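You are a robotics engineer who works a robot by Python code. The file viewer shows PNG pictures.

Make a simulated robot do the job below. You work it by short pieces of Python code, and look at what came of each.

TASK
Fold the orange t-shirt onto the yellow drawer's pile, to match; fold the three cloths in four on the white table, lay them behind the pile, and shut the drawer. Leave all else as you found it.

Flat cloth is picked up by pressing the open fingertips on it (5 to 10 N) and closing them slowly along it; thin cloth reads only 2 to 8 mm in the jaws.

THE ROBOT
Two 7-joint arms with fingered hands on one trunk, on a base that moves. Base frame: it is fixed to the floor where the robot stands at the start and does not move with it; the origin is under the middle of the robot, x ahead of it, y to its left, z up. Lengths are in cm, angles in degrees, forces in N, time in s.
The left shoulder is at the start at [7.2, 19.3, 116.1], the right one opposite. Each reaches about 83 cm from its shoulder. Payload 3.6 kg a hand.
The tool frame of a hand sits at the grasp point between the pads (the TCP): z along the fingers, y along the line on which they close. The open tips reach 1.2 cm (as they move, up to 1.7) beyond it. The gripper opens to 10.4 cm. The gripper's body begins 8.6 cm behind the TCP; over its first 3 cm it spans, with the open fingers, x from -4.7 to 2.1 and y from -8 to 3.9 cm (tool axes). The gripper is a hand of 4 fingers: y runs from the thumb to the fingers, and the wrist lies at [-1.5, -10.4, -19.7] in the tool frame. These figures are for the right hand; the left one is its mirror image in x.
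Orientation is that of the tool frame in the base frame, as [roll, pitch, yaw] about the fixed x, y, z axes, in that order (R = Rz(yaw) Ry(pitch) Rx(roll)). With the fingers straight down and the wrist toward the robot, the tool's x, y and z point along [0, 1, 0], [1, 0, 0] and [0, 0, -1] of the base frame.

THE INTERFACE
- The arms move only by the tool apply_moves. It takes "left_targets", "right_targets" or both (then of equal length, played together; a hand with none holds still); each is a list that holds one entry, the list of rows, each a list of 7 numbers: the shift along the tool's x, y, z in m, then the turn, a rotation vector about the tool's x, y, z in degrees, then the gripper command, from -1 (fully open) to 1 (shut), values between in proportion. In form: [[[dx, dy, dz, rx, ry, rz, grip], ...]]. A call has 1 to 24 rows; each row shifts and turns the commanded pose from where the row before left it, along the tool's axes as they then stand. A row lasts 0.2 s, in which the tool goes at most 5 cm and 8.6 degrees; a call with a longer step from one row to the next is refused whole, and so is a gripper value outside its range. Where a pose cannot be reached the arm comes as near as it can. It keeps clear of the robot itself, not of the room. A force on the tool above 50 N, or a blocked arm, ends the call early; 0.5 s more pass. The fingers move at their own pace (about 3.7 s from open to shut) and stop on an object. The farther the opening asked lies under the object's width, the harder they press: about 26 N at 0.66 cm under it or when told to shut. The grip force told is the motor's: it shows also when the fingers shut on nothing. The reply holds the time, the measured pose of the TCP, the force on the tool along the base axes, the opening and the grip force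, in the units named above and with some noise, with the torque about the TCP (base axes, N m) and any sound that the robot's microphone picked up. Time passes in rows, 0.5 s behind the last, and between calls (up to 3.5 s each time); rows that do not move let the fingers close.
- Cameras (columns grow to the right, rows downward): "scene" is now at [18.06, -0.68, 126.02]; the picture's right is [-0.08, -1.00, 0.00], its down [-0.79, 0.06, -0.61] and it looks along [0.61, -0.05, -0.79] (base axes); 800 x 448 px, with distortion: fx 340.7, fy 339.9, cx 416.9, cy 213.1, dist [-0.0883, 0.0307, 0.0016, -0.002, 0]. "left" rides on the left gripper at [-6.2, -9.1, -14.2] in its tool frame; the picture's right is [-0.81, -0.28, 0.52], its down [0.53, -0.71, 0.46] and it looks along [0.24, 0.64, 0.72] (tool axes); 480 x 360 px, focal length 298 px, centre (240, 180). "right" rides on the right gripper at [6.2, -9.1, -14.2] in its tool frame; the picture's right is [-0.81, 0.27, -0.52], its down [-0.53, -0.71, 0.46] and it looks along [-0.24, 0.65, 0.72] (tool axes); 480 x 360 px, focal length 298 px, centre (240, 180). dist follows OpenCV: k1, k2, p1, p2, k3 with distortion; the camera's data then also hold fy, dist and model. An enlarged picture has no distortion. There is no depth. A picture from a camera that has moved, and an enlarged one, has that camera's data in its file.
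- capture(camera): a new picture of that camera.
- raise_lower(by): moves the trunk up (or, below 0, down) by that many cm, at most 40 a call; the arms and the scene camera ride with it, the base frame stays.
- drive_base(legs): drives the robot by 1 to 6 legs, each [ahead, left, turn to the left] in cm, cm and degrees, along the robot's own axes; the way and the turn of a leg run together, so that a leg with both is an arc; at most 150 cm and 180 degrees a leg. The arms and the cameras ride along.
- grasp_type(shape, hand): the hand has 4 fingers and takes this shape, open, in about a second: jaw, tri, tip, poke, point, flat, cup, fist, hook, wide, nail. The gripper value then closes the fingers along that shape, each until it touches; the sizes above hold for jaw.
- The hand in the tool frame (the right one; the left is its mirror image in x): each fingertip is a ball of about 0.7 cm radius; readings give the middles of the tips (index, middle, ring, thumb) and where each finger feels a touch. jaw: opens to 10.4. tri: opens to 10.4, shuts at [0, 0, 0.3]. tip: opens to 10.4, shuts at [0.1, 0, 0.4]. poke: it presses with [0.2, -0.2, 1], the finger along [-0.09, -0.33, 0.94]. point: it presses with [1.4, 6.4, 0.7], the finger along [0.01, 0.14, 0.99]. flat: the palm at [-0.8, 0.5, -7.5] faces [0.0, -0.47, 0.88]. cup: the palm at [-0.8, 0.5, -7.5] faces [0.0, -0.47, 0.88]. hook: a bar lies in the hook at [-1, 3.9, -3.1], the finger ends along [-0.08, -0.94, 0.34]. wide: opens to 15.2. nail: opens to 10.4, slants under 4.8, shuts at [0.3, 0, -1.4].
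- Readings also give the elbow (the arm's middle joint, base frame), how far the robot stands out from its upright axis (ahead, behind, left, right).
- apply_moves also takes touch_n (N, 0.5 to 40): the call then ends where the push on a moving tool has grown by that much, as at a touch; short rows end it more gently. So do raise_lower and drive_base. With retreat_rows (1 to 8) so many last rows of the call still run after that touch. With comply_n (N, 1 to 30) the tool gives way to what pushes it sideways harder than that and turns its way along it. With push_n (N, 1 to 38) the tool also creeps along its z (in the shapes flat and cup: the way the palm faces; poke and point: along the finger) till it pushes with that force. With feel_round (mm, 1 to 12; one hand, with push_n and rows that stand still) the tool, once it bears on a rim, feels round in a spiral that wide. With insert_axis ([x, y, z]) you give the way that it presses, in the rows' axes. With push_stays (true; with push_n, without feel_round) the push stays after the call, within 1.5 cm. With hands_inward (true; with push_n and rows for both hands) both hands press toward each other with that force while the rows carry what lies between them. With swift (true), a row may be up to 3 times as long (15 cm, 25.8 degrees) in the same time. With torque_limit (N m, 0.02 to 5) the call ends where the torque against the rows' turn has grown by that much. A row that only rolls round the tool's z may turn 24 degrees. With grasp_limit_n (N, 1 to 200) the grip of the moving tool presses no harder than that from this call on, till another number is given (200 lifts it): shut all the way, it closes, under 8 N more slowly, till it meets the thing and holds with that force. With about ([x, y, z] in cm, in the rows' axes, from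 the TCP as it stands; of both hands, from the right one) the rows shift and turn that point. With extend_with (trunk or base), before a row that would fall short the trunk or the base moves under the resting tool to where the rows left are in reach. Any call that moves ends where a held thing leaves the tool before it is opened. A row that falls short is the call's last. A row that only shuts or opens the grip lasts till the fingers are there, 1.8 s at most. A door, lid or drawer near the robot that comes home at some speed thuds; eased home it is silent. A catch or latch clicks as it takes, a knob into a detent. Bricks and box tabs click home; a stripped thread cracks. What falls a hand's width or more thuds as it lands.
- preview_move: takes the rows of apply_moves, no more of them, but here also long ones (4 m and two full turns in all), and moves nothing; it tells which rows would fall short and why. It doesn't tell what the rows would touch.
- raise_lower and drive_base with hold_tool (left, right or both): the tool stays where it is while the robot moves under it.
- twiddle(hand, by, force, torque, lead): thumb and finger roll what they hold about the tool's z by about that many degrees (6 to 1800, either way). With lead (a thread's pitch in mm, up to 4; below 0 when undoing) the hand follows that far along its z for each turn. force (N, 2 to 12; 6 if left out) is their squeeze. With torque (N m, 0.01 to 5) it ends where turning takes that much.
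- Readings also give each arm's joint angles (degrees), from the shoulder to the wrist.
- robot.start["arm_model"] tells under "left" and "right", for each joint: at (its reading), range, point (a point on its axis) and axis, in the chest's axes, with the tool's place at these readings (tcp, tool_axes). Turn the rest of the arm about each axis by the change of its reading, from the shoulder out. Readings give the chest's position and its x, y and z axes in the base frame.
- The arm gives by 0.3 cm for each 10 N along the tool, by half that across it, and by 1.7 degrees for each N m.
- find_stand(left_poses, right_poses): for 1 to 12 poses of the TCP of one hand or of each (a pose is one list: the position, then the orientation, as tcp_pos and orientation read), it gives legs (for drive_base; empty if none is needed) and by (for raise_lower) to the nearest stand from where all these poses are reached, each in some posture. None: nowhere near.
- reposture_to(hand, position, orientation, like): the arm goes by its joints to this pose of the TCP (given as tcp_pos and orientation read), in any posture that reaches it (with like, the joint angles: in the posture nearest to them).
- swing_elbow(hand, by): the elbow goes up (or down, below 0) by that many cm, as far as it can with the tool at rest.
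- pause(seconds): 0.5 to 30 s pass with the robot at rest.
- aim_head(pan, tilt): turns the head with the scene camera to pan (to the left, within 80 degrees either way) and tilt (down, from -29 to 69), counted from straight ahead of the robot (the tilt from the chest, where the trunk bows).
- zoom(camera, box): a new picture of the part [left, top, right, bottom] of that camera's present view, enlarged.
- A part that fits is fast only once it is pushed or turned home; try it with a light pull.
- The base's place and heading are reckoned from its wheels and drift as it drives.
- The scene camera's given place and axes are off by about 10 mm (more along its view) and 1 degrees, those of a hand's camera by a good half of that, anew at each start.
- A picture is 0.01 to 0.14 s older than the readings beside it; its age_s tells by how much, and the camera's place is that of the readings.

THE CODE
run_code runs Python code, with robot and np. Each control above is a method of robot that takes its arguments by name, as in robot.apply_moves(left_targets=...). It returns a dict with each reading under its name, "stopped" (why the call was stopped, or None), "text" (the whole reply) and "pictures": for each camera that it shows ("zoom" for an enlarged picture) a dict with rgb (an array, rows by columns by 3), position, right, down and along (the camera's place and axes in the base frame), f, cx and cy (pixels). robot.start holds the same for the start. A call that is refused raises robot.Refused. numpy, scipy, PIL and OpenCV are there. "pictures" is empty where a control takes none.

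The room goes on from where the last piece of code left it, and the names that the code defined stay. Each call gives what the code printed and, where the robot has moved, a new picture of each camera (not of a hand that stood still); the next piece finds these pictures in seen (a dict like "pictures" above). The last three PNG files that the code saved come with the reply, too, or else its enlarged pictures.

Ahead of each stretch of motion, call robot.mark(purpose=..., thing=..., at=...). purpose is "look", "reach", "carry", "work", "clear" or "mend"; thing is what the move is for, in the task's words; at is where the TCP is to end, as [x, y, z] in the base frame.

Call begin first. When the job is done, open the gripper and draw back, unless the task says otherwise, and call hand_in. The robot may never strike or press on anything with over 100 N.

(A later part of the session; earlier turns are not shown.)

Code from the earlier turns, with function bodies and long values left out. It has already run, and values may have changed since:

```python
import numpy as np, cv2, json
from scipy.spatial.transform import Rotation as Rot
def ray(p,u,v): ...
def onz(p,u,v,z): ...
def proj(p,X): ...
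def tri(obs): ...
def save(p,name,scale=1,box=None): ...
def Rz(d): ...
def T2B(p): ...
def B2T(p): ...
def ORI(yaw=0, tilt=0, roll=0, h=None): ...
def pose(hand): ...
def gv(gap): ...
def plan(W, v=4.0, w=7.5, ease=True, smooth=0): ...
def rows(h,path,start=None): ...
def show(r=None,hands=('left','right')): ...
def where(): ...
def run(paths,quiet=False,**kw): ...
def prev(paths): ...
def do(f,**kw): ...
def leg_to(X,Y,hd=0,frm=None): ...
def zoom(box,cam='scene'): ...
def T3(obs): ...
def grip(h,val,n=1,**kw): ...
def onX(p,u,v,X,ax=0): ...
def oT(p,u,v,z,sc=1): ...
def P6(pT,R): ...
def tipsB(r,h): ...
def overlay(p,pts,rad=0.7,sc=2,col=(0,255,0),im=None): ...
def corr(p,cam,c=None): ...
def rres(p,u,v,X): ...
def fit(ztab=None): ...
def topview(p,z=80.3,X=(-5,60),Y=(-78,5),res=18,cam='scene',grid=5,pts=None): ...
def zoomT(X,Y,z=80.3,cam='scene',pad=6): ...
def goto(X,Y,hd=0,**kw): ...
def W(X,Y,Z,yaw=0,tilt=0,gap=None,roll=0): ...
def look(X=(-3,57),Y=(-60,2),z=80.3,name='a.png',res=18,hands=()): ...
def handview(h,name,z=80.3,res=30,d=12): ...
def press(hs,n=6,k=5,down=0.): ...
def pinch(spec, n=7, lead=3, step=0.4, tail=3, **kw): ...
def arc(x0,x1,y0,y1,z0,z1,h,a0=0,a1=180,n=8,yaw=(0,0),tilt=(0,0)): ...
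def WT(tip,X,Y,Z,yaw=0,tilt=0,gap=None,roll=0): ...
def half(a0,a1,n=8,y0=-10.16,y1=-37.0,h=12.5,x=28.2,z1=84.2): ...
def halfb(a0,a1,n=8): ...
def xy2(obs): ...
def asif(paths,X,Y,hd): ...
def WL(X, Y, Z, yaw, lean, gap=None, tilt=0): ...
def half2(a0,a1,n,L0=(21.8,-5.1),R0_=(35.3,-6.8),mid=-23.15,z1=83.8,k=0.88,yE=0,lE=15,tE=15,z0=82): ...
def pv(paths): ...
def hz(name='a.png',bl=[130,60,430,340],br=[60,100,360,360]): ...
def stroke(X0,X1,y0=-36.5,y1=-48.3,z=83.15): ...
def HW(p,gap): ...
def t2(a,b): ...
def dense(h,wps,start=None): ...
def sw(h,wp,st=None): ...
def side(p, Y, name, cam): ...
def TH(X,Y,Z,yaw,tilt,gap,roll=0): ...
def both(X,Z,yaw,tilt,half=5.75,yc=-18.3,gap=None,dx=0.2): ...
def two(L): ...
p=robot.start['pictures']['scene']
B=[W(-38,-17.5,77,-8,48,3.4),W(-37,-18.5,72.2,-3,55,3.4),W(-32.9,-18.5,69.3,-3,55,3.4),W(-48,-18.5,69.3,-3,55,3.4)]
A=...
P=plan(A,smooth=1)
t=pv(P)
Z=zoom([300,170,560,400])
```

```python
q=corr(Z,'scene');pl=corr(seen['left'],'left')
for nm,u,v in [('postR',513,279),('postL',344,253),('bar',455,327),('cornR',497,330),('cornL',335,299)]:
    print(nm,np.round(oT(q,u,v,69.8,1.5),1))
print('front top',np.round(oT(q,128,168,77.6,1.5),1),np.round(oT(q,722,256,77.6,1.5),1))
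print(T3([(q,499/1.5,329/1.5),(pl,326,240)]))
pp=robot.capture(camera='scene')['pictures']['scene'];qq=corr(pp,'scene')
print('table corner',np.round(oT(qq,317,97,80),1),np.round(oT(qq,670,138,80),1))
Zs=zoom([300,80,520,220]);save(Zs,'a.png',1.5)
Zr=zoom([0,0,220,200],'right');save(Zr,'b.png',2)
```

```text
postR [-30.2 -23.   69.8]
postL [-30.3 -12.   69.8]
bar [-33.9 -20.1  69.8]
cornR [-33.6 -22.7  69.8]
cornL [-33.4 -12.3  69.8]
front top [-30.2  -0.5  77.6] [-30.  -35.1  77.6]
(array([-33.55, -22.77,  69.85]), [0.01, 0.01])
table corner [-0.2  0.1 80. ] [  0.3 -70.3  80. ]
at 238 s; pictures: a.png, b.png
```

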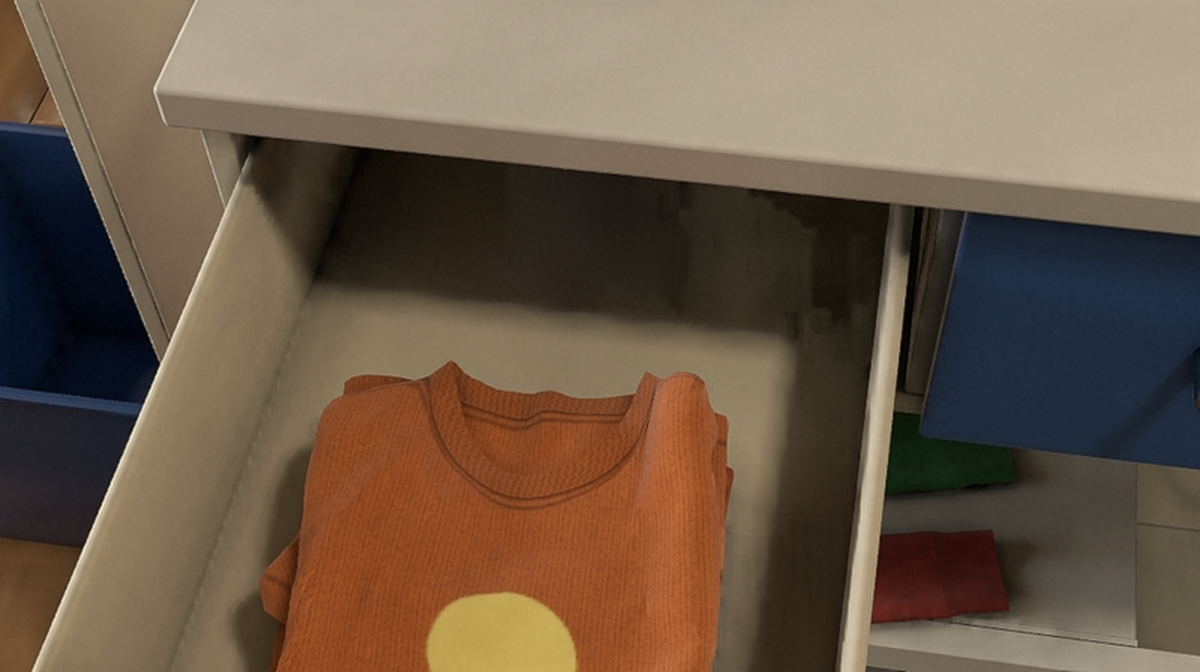

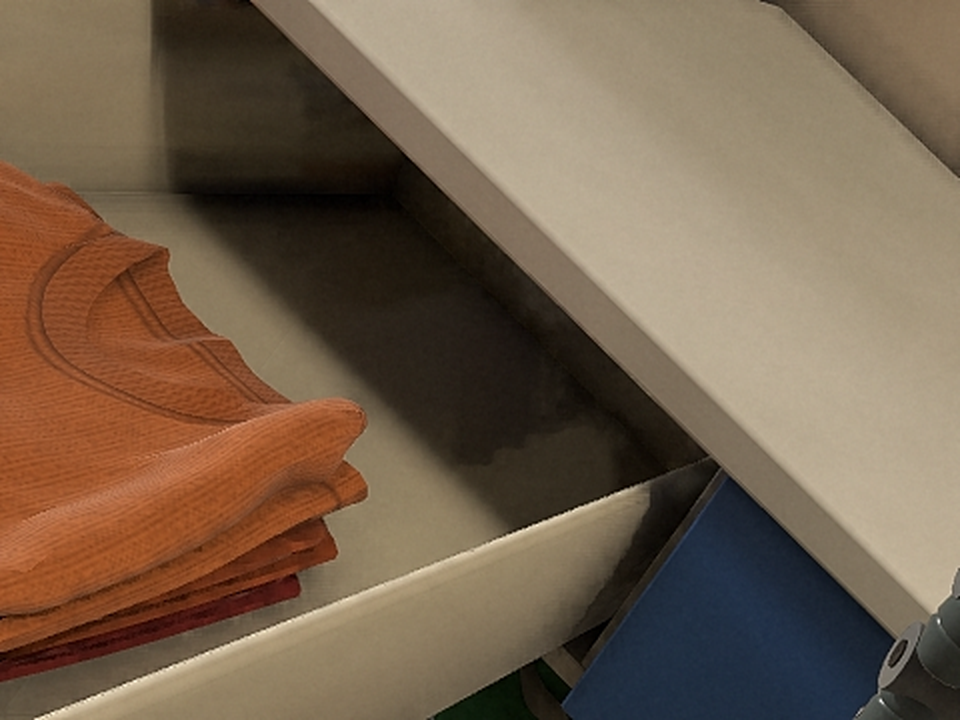

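```python
qr=corr(Zr,'right')
for u,v in [(400,205),(560,365),(650,450),(170,194)]: print('back wall foot',np.round(oT(qr,u,v,63.8,2),1))
P=plan({'left':[W(-35.8,-18.4,71.4,-2,55),W(-32.8,-18.4,69.3,-2,55)]},v=[2,1.2])
r=run(P,touch_n=8)
r=grip('left',1.,n=2,grasp_limit_n=200)
print(r['text'][:900])
```

```text
back wall foot [18.5 -3.6 63.8]
back wall foot [ 18.3 -17.8  63.8]
back wall foot [ 18.6 -25.3  63.8]
back wall foot [ 4.4 -2.6 63.8]
t 240.9 stopped: None
  left T [-32.84 -18.37  69.32] yaw,tilt,roll [-2. 55. -0.] F [-1.6  0.3  0.6] gap 3.34 gf 0.1 elb [-77.  -8.  89.] q [ -6.   9. -17.  95.  30.  36. -27.]
  | left_touch: [-, [1.27, 4.17, -0.05], -, -]
  | left joints allow a turn about the tool's z of: [270.0, -20.0]
t 244.1 stopped: None
  left T [-32.83 -18.39  69.22] yaw,tilt,roll [-1.9 54.9 -0.2] F [-1.1 -0.1 -3.6] gap 0.0 gf 26.2 elb [-77.  -8.  89.] q [ -6.   9. -17.  95.  30.  37. -27.]
  | left_mean force: [-0.29, -0.08, -0.05]
  | left_touch: [[-0.71, 0.61, -1.24], -, -, [0.02, -0.25, -0.49]]
  | right_mean force: [0.19, -0.16, 0.35]
  | left joints allow a turn about the tool's z of: [270.0, -20.0]
time_s: 244.1
left_tcp_pos: [32.93, -25.79, 69.22]
left_orientation: [125.1, 0.1, 131.6]
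left_force: [-0.7, -0.8, -3.6]
left_mean force: [-0.29, -0.08, -0.05]
left_ft_torque: [0.03, -0.07, 0.01]
left_finger_gap: 0.0
left_grip_force: 26.2
left_shape: jaw
left_fingertips: [[-0.62, 0.31, 0.2], [1.16, -0.02, 0.1], [2.82, 0.13, 0.07], [0.04, -0.52, 0.1]]
left_touch: [[-0.71, 0.61, -1.24], -, -, [0.02, -0.25, -0.49]]
left_joint angles: [-5.6, 9.2, -16.9, 95.2, 29.7, 36.6, -27.4]
left_elbow: [-6.29, -48.5, 89.0]
right_tcp_pos: [61.85, -39.06, 86.99]
right_orientation: [166.0, -0.1, 153.6]
right_force: [0.3, -0.1, 0.4]
right_mean force: [0.19, -0.16, 0.35]
right_ft_torque: [-0.03, 0.04, 0.02]
right_finger_gap: 3.96
right_grip_force: 0.0
right_shape: jaw
right_fingertips: [[0.66, 2.58, 0.38], [-1.04, 2.66, 0.46], [-2.76, 2.84, 0.0], [-0.03, -2.81, 0.31]]
right_joint angles: [48.4, 57.6, -36.0, 13
at 244 s; pictures: scene, left
```

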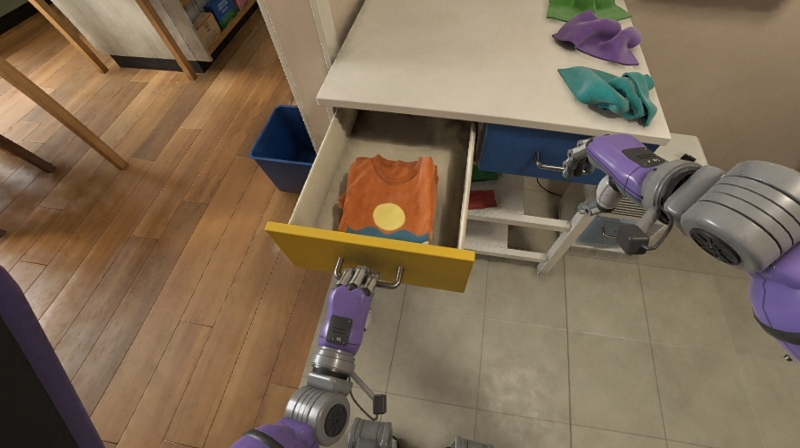

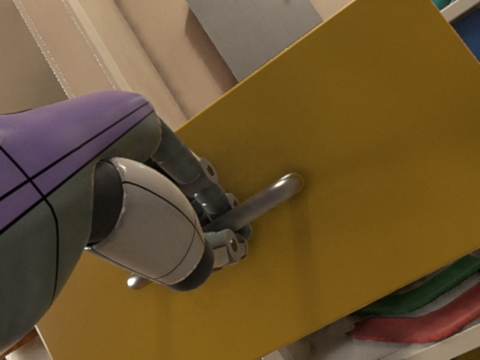

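```python
robot.mark(purpose='work',thing='yellow drawer',at=T2B([-46,-18.4,69.3]).tolist())
P=plan({'left':[W(-46,-18.4,69.3,-2,55)]},v=1.0)
r=run(P,touch_n=17,comply_n=8)
print(r['text'][-700:])
Z=zoom([250,90,520,400]);save(Z,'a.png',1.5)
```

```text
t 249.9 stopped: None
  left T [-45.45 -18.46  69.27] yaw,tilt,roll [-2.  55.1 -0.2] F [ 7.9 -2.3 -7.9] gap 0.0 gf 26.3 elb [-83.  -6.  94.] q [-21.  12. -20.  95.  25.  53. -25.]
  | left_touch: [[-0.66, 0.65, -1.08], -, [2.87, 0.26, -1.02], [-0.06, -0.3, -0.63]]
  | left joints allow a turn about the tool's z of: [260.0, 0.0]
ntation: [166.0, -0.2, 153.6]
right_force: [0.2, -0.4, 0.4]
right_ft_torque: [0.0, 0.04, 0.04]
right_finger_gap: 3.96
right_grip_force: 0.1
right_shape: jaw
right_fingertips: [[0.66, 2.58, 0.38], [-1.04, 2.66, 0.46], [-2.76, 2.84, 0.0], [-0.03, -2.81, 0.31]]
right_joint angles: [48.4, 57.6, -36.0, 130.9, 28.8, -58.4, 39.4]
right_elbow: [57.6, -81.8, 99.8]
left joints allow a turn about the tool's z of: [260.0, 0.0]
trunk travel left (down, up): [-39.5, 14.1]
robot x, y, heading: [15.51, -60.31, 43.3]
stands out: [54.0, 26.0, 31.0, 52.0]
chest position: [19.61, -56.23, 117.07]
chest axes: [[0.637, 0.6025, -0.4807], [-0.6872, 0.7265, 0.0], [0.3493, 0.3304, 0.8769]]
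head pan, tilt: [10.1, 58.0]
at 250 s; pictures: scene, left, a.png
```

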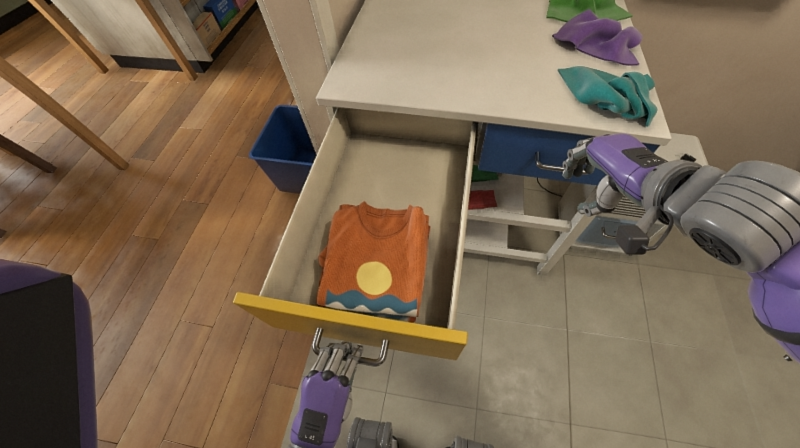

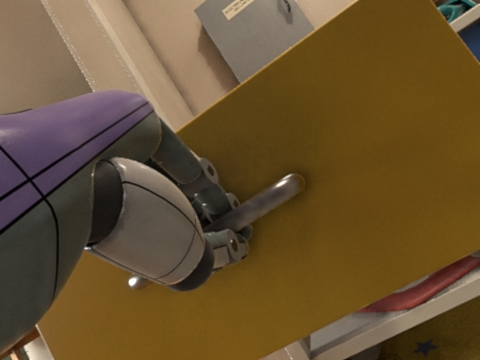

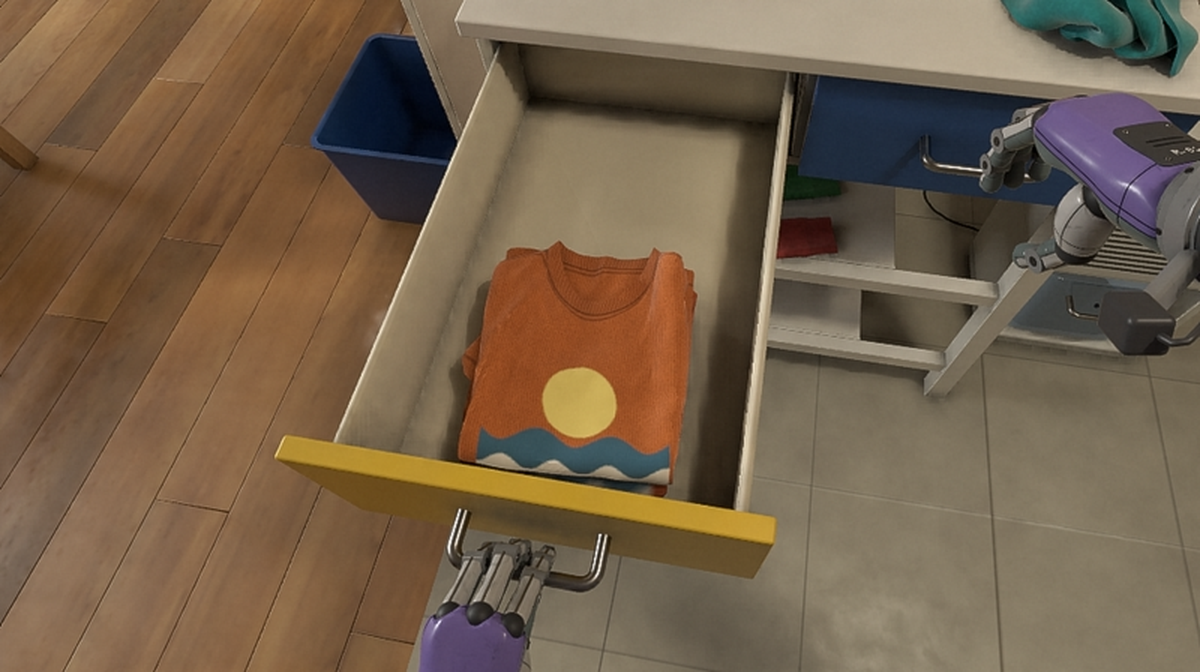

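```python
robot.mark(purpose='clear',thing='yellow drawer handle',at=T2B([-28,-10,90]).tolist())
r=grip('left',gv(2.8),n=1)
A={'left':[W(-49.5,-18.4,72.2,-2,55,3.2),W(-49,-17,79,-4,50),W(-41,-14,85.5,-8,36),W(-26,-11,91,-12,18,4)],
   'right':[W(-21,-49,87.5,19,14),W(-22,-53,89,15,14),W(-24,-58,91,10,14),W(-26,-63,92,5,14,4)]}
print(sw('left',A['left']),sw('right',A['right']))
P=plan(A,v=[2,3.5,4,4],smooth=1);t=pv(P);print(t)
if 'short' not in t: r=run(P)
```

```text
t 252.5 stopped: None
  left T [-45.5  -18.47  69.11] yaw,tilt,roll [-2.  55.1 -0.2] F [-0.1  0.2  0.1] gap 2.64 gf 0.0 elb [-83.  -6.  94.] q [-21.  12. -20.  95.  25.  53. -25.]
  | left_mean force: [0.25, 0.36, -0.91]
  | right_mean force: [0.3, -0.26, 0.27]
  | left joints allow a turn about the tool's z of: [260.0, 0.0]
[42.4, 33.6, 20.9, 23.4] [30.3, 29.1, 27.6, 27.2]
left hand would fall short: row 8, 9, 10, 11, 12, 13 (row 8: joint 4 at its end (1 is at the shoulder); short by 2.7 cm and 4.0 degrees; the last pose is in reach with the trunk moved by 5.0 cm; with extend_with the robot looks fo
at 252 s; pictures: scene, left
```

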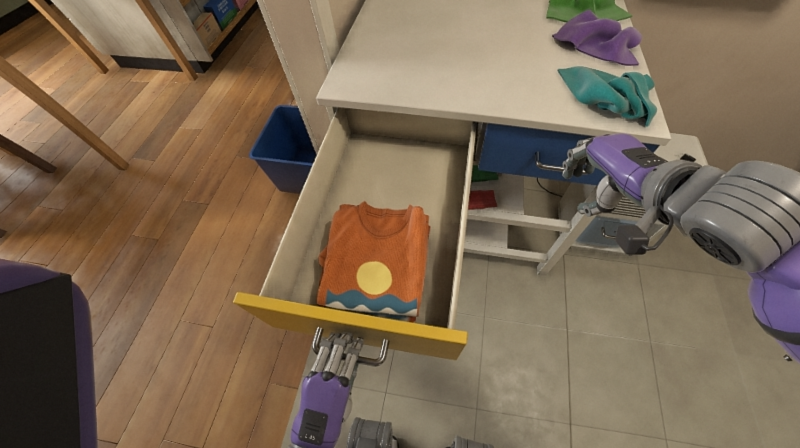

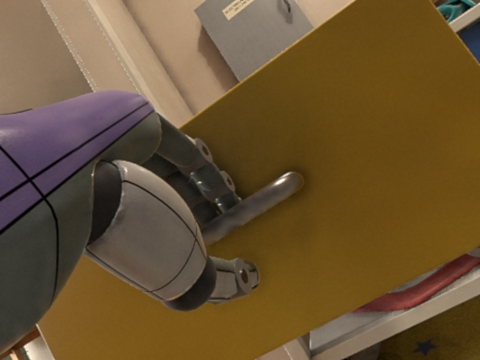

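```python
A={'left':[W(-49.3,-18.4,72.0,-2,55,3.2),W(-48,-19,79,-4,56),W(-40,-19,83.5,-6,56),W(-27,-15,87,-10,45),W(-19,-10,92,-12,25,4)],
   'right':[W(-21,-49,87.5,19,14),W(-22,-52,88.5,16,14),W(-23,-55,90,13,14),W(-24,-59,91,9,14),W(-25,-63,92,5,14,4)]}
print(sw('left',A['left']),sw('right',A['right']))
P=plan(A,v=[2,3.5,4,4,4],smooth=1);t=pv(P);print(t)
if 'short' not in t:
    r=run(P)
    robot.mark(purpose='reach',thing='three cloths',at=T2B([18,-30,92]).tolist())
    l1,_=leg_to(-62,-58,0);print(l1)
    r=do(robot.drive_base,legs=[l1,[35,0,8]]);show();where()
    r=do(robot.aim_head,pan=0,tilt=52)
```

```text
[42.6, 35.8, 30.3, 26.7, 28.8] [30.3, 29.2, 28.2, 27.9, 28.0]
left hand would fall short: row 5, 15 (row 5: the arm would meet the robot's body; short by 1.0 cm and 0.0 degrees; another posture of the arm reaches the last pose; with extend_with the robot looks for a place from which the rows
at 252 s; pictures: scene
```

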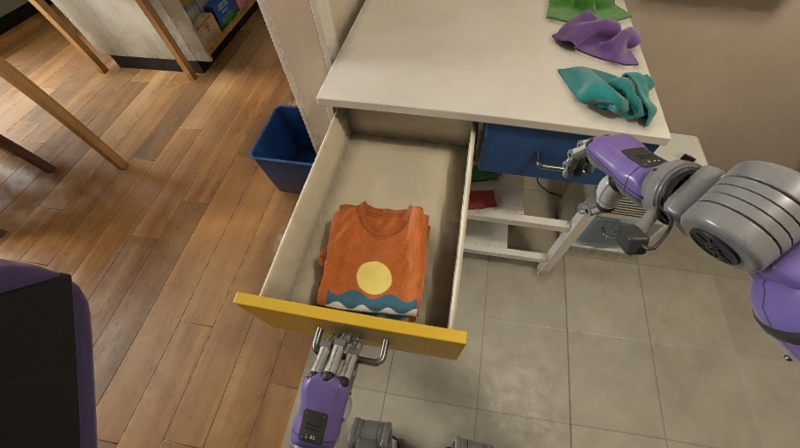

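```python
opts=[
[W(-49.3,-18.4,72.0,-2,55,3.2),W(-48,-16,79,-8,56),W(-40,-14,82.5,-12,56),W(-26,-11,85.5,-14,44),W(-18,-10,91,-14,22,4)],
[W(-49.3,-18.4,72.0,-2,55,3.2),W(-48,-17,79,-10,54),W(-40,-16,82.5,-16,50),W(-26,-13,84,-18,34),W(-18,-10,90,-14,16,4)],
[W(-49.3,-18.4,72.0,-2,55,3.2),W(-48,-17,79,-6,50),W(-40,-17,81.5,-10,44),W(-26,-14,83,-14,25),W(-18,-10,90,-14,14,4)]]
for o in opts:
    A['left']=o;P=plan(A,v=[2,3.5,4,4,4],smooth=1)
    RW={h:rows(h,p) for h,p in P.items()}
    t=robot.preview_move(**{h+'_targets':[RW[h]] for h in RW})['text']
    print(sw('left',o),len(P['left']),t[:500],'\n')
```

```text
[42.6, 35.6, 31.5, 29.4, 30.7] 15 every row is in reach
left fingertips at the last pose, as now bent (base frame): [[39.5, -9.3, 91.8], [38.6, -7.8, 91.8], [37.8, -6.4, 92.1], [35.7, -10.8, 90.3]]
right fingertips at the last pose, as now bent (base frame): [[70.7, -50.3, 92.3], [72.1, -51.4, 92.3], [73.3, -52.5, 92.7], [67.7, -54.7, 91.1]] 

[42.6, 34.8, 29.1, 28.6, 31.8] 15 every row is in reach
left fingertips at the last pose, as now bent (base frame): [[39.5, -9.3, 90.6], [38.7, -7.8, 90.6], [37.9, -6.4, 90.9], [35.6, -10.8, 89.5]]
right fingertips at the last pose, as now bent (base frame): [[70.7, -50.3, 92.3], [72.0, -51.4, 92.3], [73.3, -52.5, 92.7], [67.7, -54.7, 91.1]] 

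[42.6, 33.3, 27.7, 27.6, 32.1] 15 every row is in reach
left fingertips at the last pose, as now bent (base frame): [[39.5, -9.3, 90.5], [38.6, -7.8, 90.5], [37.9, -6.4, 90.8], [35.5, -10.9, 89.6]]
right fingertips at the last pose, as now bent (base frame): [[70.7, -50.3, 92.3], [72.0, -51.4, 92.3], [73.3, -52.5, 92.7], [67.7, -54.7, 91.1]]
at 252 s; pictures: scene
```

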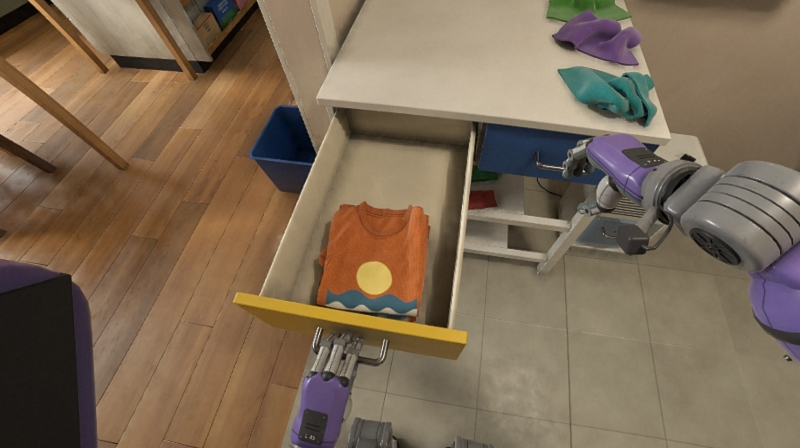

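```python
A['left']=[W(-49.3,-18.4,72.0,-2,55,3.2),W(-48.5,-16,80,-8,56),W(-40,-14,83.5,-12,56),W(-26,-11,86,-14,44),W(-18,-10,91,-14,22,4)]
P=plan(A,v=[2,3.5,4,4,4],smooth=1);t=pv(P);print(t)
if 'short' not in t:
    r=run(P)
    robot.mark(purpose='reach',thing='three cloths',at=T2B([18,-30,92]).tolist())
    l1,_=leg_to(-62,-58,0);print(l1)
    r=do(robot.drive_base,legs=[l1,[33,-2,8]]);show();where()
    r=do(robot.aim_head,pan=-5,tilt=52)
```

```text
every row is in reach
t 256.2 stopped: None
  left T [-18.61  -9.81  91.42] yaw,tilt,roll [-13.8  22.2   0.1] F [-0.2  0.1  0.2] gap 3.84 gf 0.1 elb [-57.  -1.  87.] q [ 32.  20.   7. 132.  29. -76.  -2.]
  right T [-24.97 -63.02  92.07] yaw,tilt,roll [ 5.  14.  -0.2] F [ 0.  -0.1  0.4] gap 3.96 gf 0.0 elb [-60. -81. 122.] q [ 34. 104. -31. 136.  21. -34.  82.]
  | left joints allow a turn about the tool's z of: [230.0, -90.0]
  | right joints allow a turn about the tool's z of: [70.0, -320.0]
[7.323997818734025, -26.616327315587334, 0.30000000000000426]
t 261.2 stopped: None
  left T [ 17.98 -29.36  91.36] yaw,tilt,roll [-5.6 22.2  0.1] F [-0.1  0.1 -0.2] gap 3.84 gf 0.0 elb [-21. -26.  87.] q [ 32.  19.   7. 132.  29. -76.  -2.]
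  right T [ 19.3  -82.91  92.04] yaw,tilt,roll [13.2 14.  -0.2] F [ 0.3 -0.3  0.2] gap 3.96 gf 0.0 elb [ -13. -106.  122.] q [ 34. 104. -31. 136.  21. -34.  82.]
robot T [-29.08 -57.54] hd 8.2 chest [-23.44 -56.95 117.1 ] bow 28.7 travel [-39.5, 14.1] out [55.0, 26.0, 36.0, 57.0] head [10.1, 58.0]
at 262 s; pictures: scene, right, left
```

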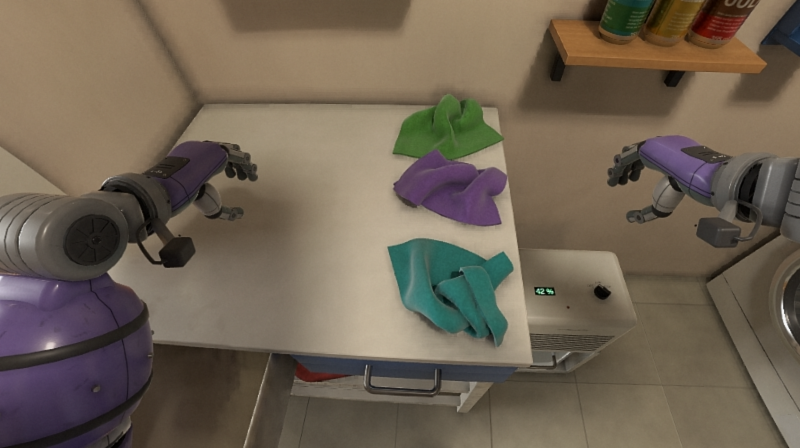

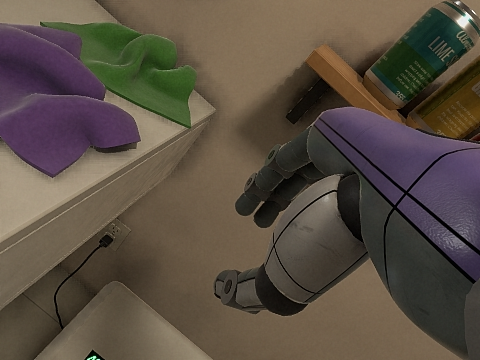

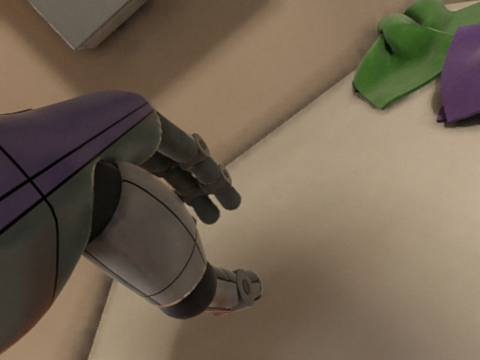

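```python
Zt=zoom([345,225,565,355]);save(Zt,'a.png',1.6)
Zp=zoom([340,85,580,235]);save(Zp,'b.png',1.6)
Za=look((-3,58),(-76,-40),80.3,'c.png',18)
pp=robot.capture(camera='scene')['pictures']['scene'];qq=corr(pp,'scene')
print('table corners',np.round(oT(qq,532,364,80),1),np.round(oT(qq,497,107,80),1),np.round(oT(qq,203,104,80),1))
```

```text
table corners [ -0.  -70.5  80. ] [ 56.  -70.6  80. ] [55.5  0.5 80. ]
at 262 s; pictures: a.png, b.png, c.png
```

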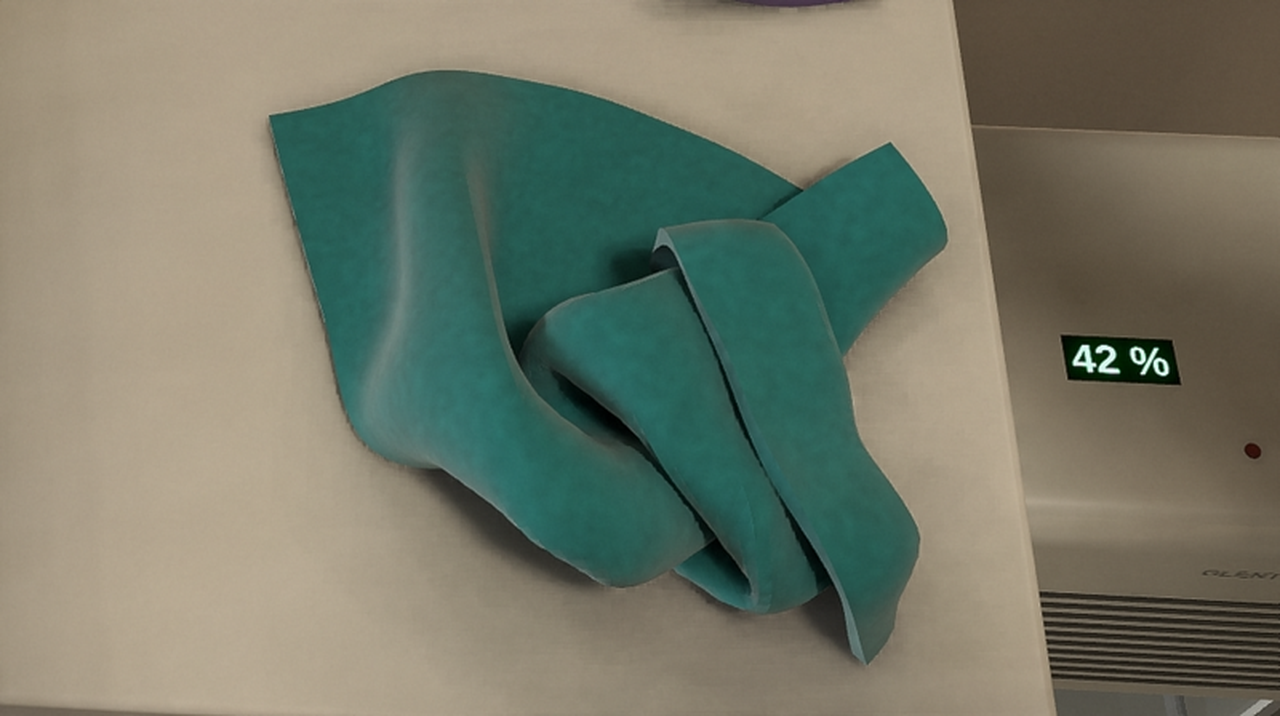

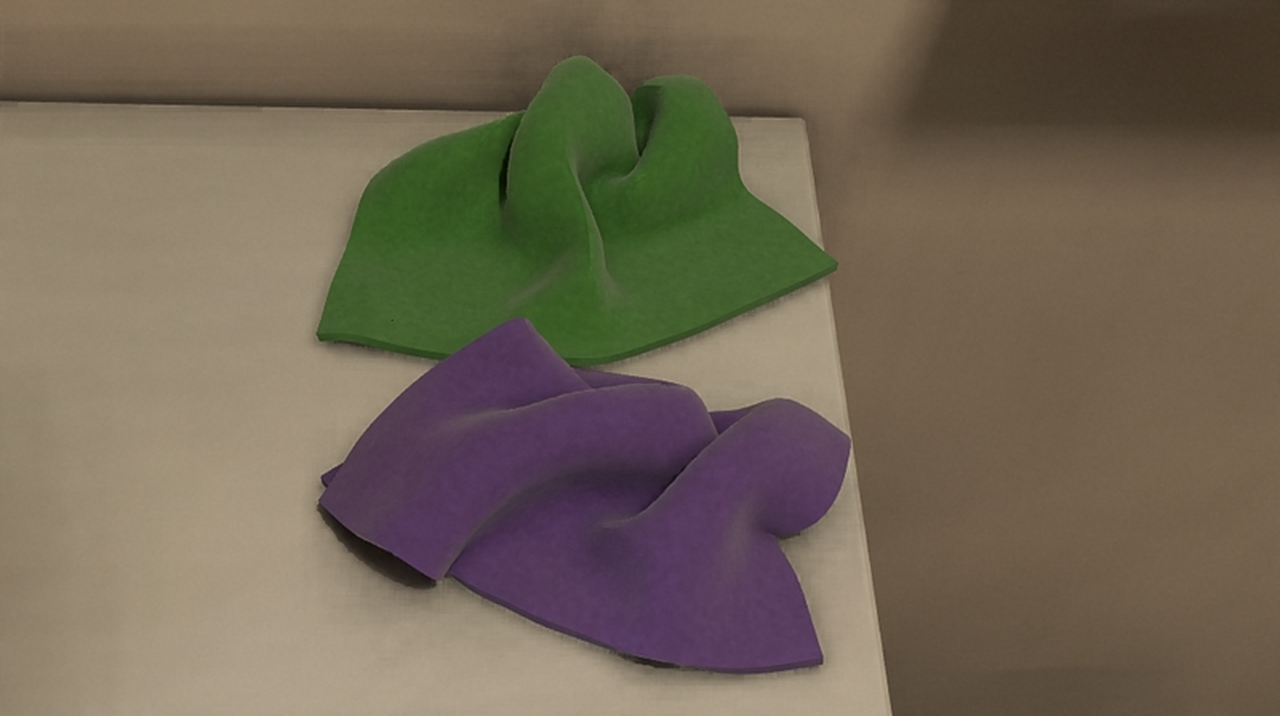

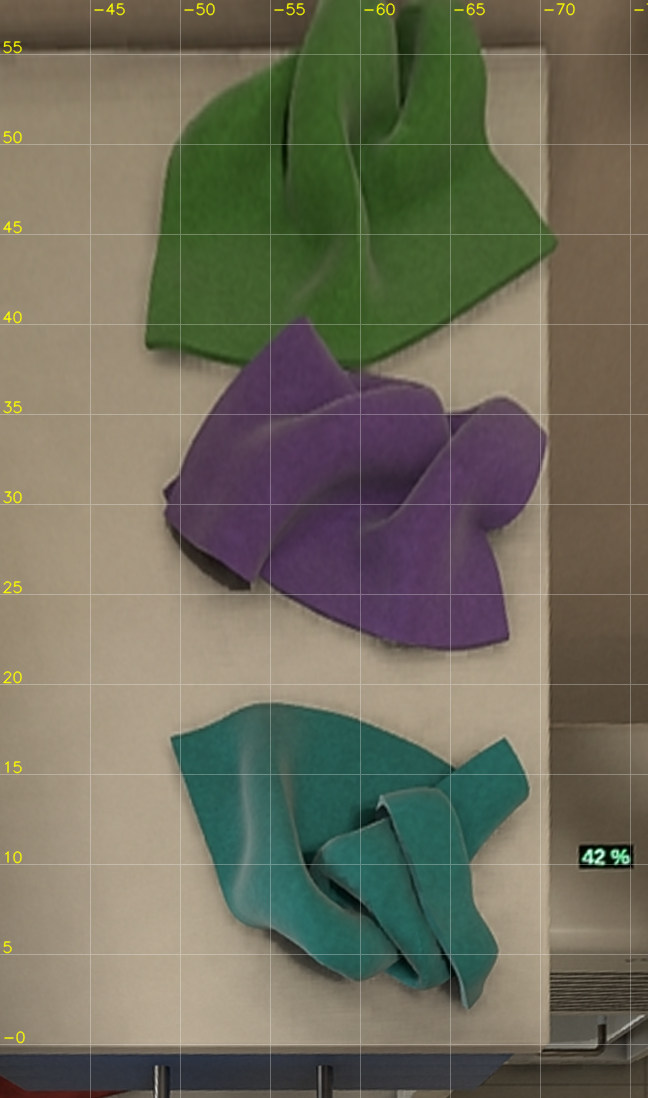

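```python
def rpy(R): return Rot.from_matrix(R).as_euler('xyz',degrees=True).tolist()
robot.mark(purpose='reach',thing='teal cloth',at=T2B([14.8,-52.6,81.7]).tolist())
w=W(15.5,-49.5,88.5,5,4)
print(sw('left',[w]),sw('right',[W(15,-70,89,45,0)]))
try:
    r=do(robot.reposture_to,hand='left',position=w[0].tolist(),orientation=rpy(w[1]),like=[60,50,-40,112,30,-55,30]);show()
except robot.Refused as e: print(e)
P=plan({'right':[W(15.5,-71.5,89.5,45,2,3.5)]});t=pv(P);print(t)
if 'short' not in t: r=run(P)
Zt=zoom([345,195,565,355]);save(Zt,'a.png',1.6)
```

```text
[31.7] [28.9]
t 264.9 stopped: None
  left T [ 15.53 -49.51  88.44] yaw,tilt,roll [4.7 4.1 0. ] F [-0.4 -0.1 -0.1] gap 3.84 gf 0.0 elb [ -3. -22.  99.] q [  80.   28.  -70.  128.   20. -102.   74.]
  right T [ 19.3  -82.91  92.04] yaw,tilt,roll [13.2 14.  -0.2] F [ 0.2 -0.1  0.5] gap 3.96 gf 0.1 elb [ -13. -106.  122.] q [ 34. 104. -31. 136.  21. -34.  82.]
every row is in reach
t 266.9 stopped: None
  right T [ 15.52 -71.48  89.51] yaw,tilt,roll [44.9  2.1 -0.2] F [ 0.2 -0.3  0.4] gap 3.66 gf 0.0 elb [  -3. -101.  126.] q [-14. 118.  16. 134.  46. -23.  55.]
  | right joints allow a turn about the tool's z of: [130.0, -360.0]
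at 267 s; pictures: scene, right, left, a.png
```

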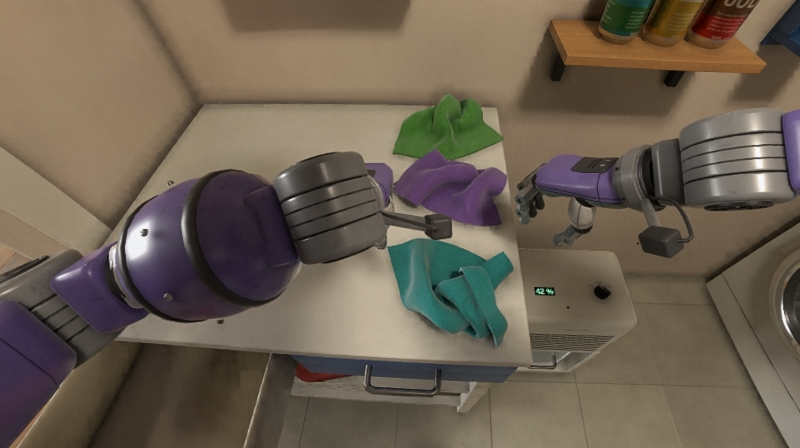

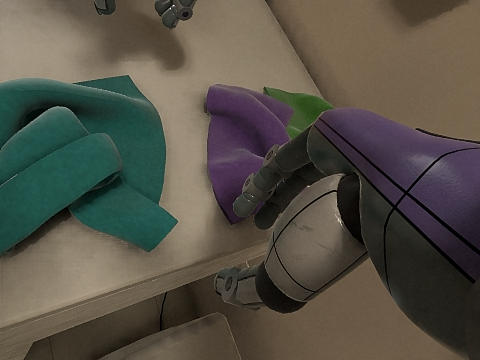

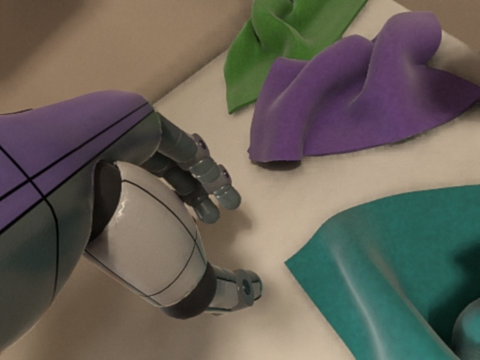

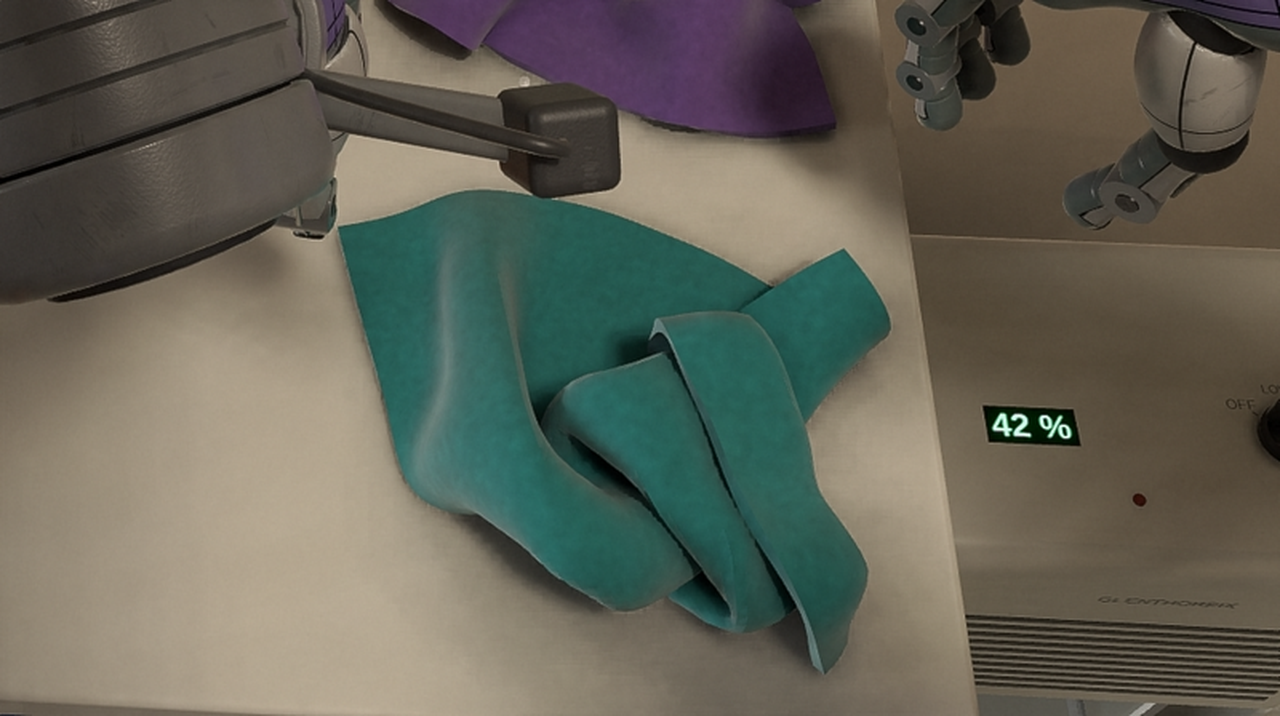

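```python
ZR=zoom([0,60,240,270],'right');save(ZR,'a.png',2.4)
ZL=zoom([220,0,480,220],'left');save(ZL,'b.png',2.4)
q=corr(Zt,'scene');pr=corr(seen['right'],'right');pl=corr(seen['left'],'left');s=1.6
print('A',T3([(q,339/s,226/s),(pr,129,75),(pl,285,262)]))
print('B',T3([(q,844/s,249/s),(pr,178,221)]))
print('B2',T3([(q,890/s,326/s),(pr,150,251)]))
print('cross',T3([(q,773/s,287/s),(pr,159,205)]))
print('loop',T3([(q,655/s,320/s),(pr,121,160)]))
```

```text
A (array([ 17.03, -49.56,  80.47]), [0.05, 0.25, 0.22])
B (array([ 15.41, -67.38,  83.14]), [0.09, 0.09])
B2 (array([ 13.01, -68.87,  82.16]), [0.06, 0.06])
cross (array([ 15.  , -65.17,  81.41]), [0.28, 0.28])
loop (array([ 12.93, -60.94,  82.1 ]), [0.11, 0.11])
at 267 s; pictures: a.png, b.png
```

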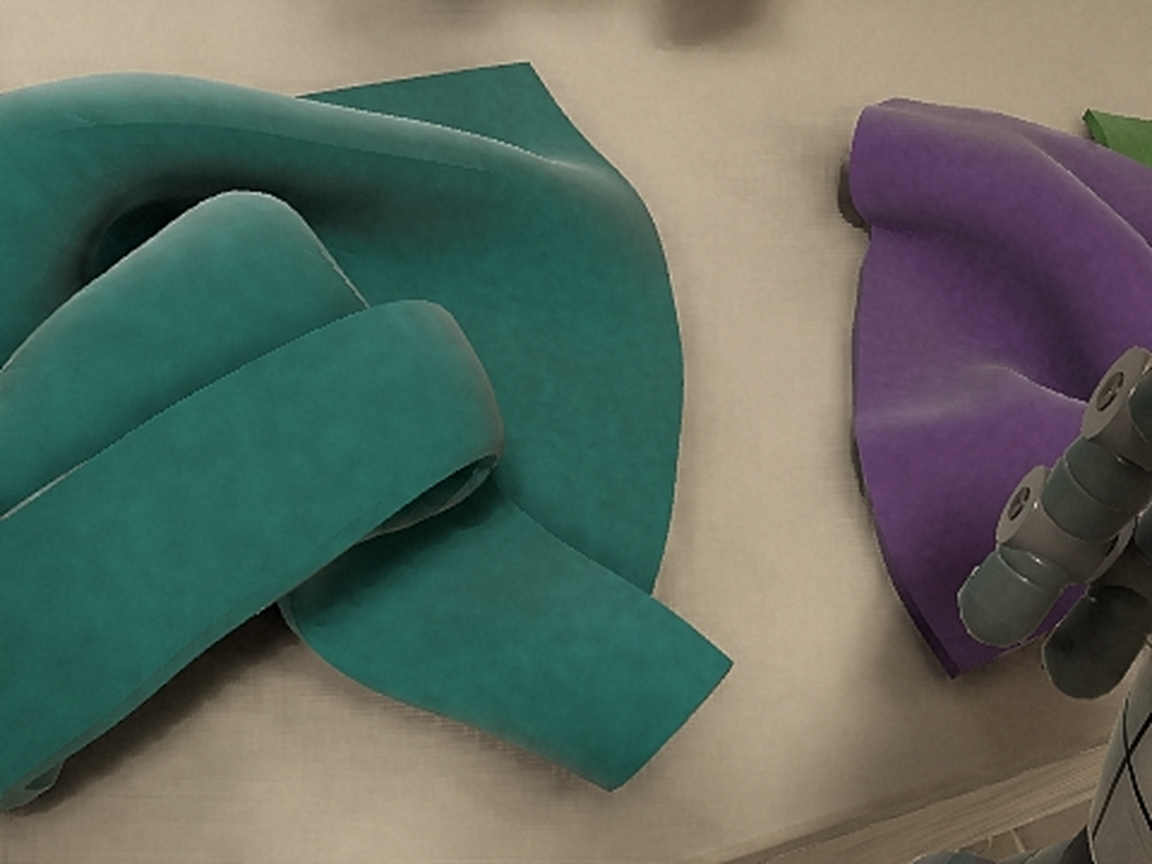

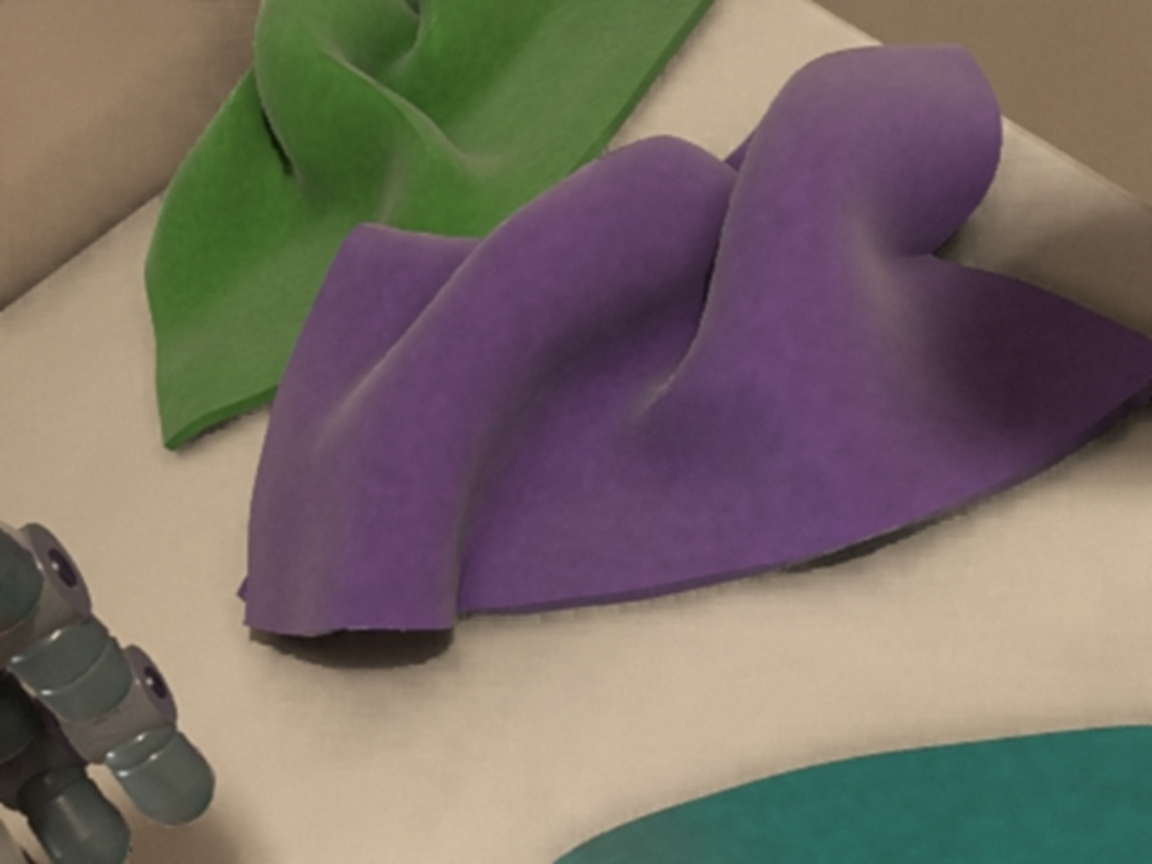

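```python
robot.mark(purpose='reach',thing='teal cloth',at=T2B([14.7,-52.4,81.6]).tolist())
P=plan({'left':[W(14.9,-52.0,84.5,10,3,3.2),W(14.7,-52.4,81.9,12,2,3.0)]},v=[2,1.2]);t=pv(P);print(t)
if 'short' not in t:
    r=run(P)
    r=pinch({'left':(3.0,0.0)},n=6,lead=5,grasp_limit_n=13)
ZL=zoom([130,100,430,340],'left');save(ZL,'a.png',2)
ZR=zoom([0,30,220,200],'right');save(ZR,'b.png',2)
```

```text
every row is in reach
t 268.5 stopped: None
  left T [ 14.76 -52.34  81.87] yaw,tilt,roll [11.9  2.   0.2] F [-0.1  0.1  0.3] gap 3.04 gf 0.1 elb [ -4. -26.  96.] q [  74.   22.  -76.  119.   11. -102.   81.]
  | left joints allow a turn about the tool's z of: [250.0, -20.0]
t 272.8 stopped: None
  left T [ 14.79 -52.39  81.3 ] yaw,tilt,roll [11.8  2.2  0.1] F [-0.5  0.1  5.8] gap 1.04 gf 12.8 elb [ -4. -26.  95.] q [  74.   22.  -76.  119.   10. -101.   81.]
  | left_mean force: [-0.04, 0.06, 4.97]
  | right_mean force: [0.48, -0.14, 0.38]
  | left joints allow a turn about the tool's z of: [250.0, -20.0]
at 273 s; pictures: scene, left, a.png, b.png
```

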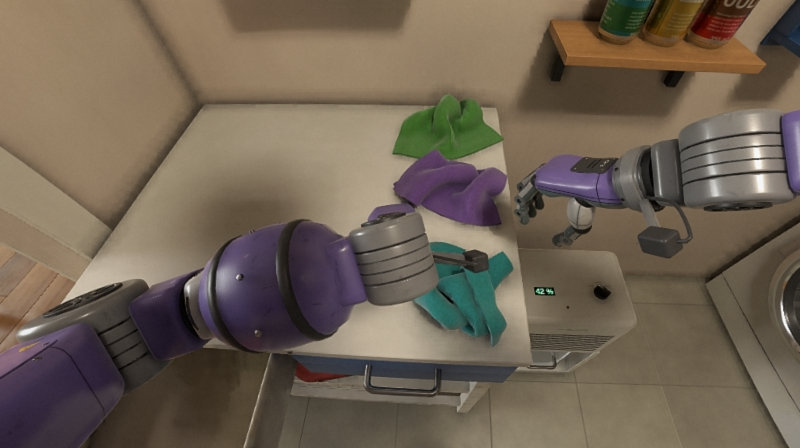

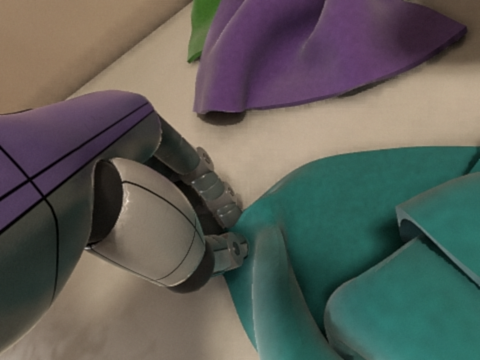

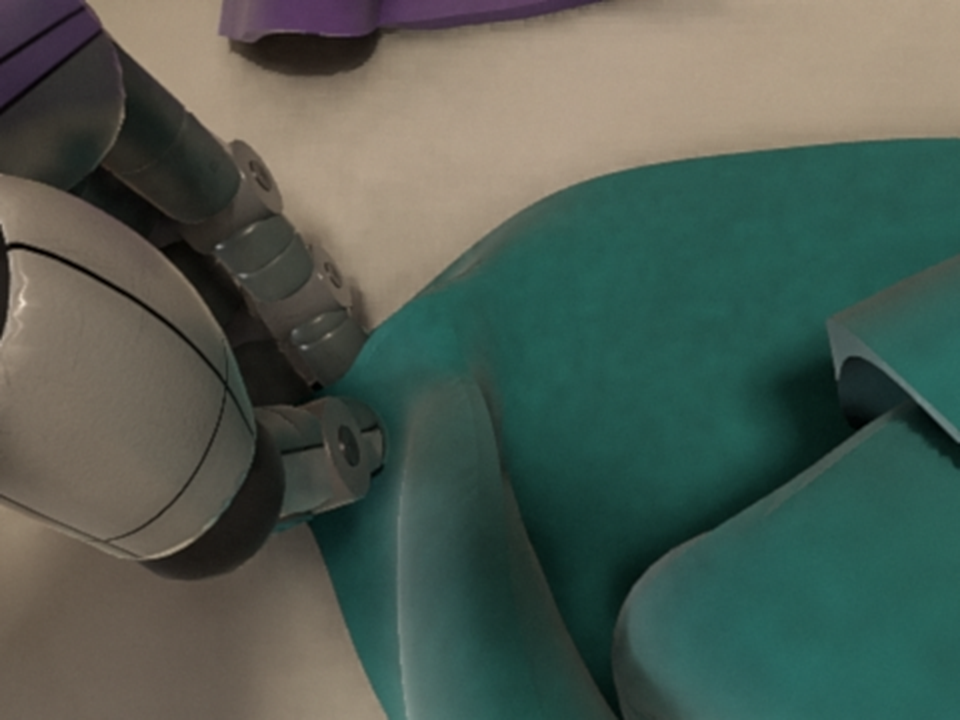

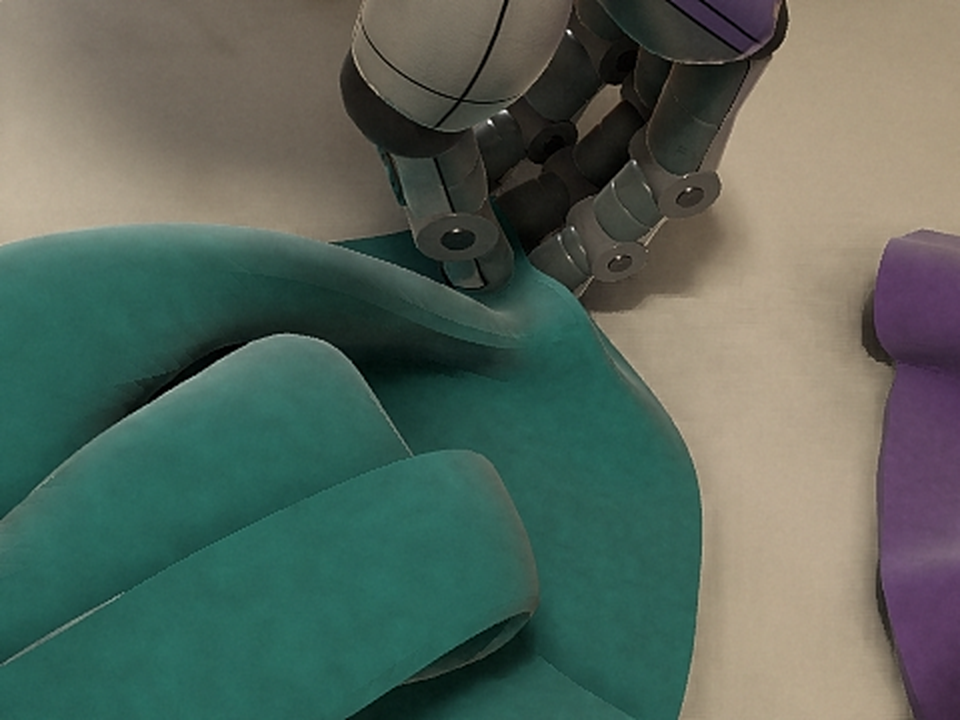

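```python
robot.mark(purpose='work',thing='teal cloth',at=T2B([22,-42,114]).tolist())
P=plan({'left':[W(14.8,-52.4,83,12,2),W(15,-52,88,8,4)]},v=[0.6,1.6]);r=run(P)
ZL=zoom([130,100,430,340],'left');save(ZL,'a.png',2)
```

```text
t 274.9 stopped: None
  left T [ 14.93 -51.98  87.74] yaw,tilt,roll [ 8.   3.7 -0.1] F [-0.3 -0.   0. ] gap 0.88 gf 13.0 elb [ -2. -25.  98.] q [  79.   22.  -71.  126.   17. -107.   77.]
  | left joints allow a turn about the tool's z of: [260.0, -10.0]
at 275 s; pictures: scene, left, a.png
```

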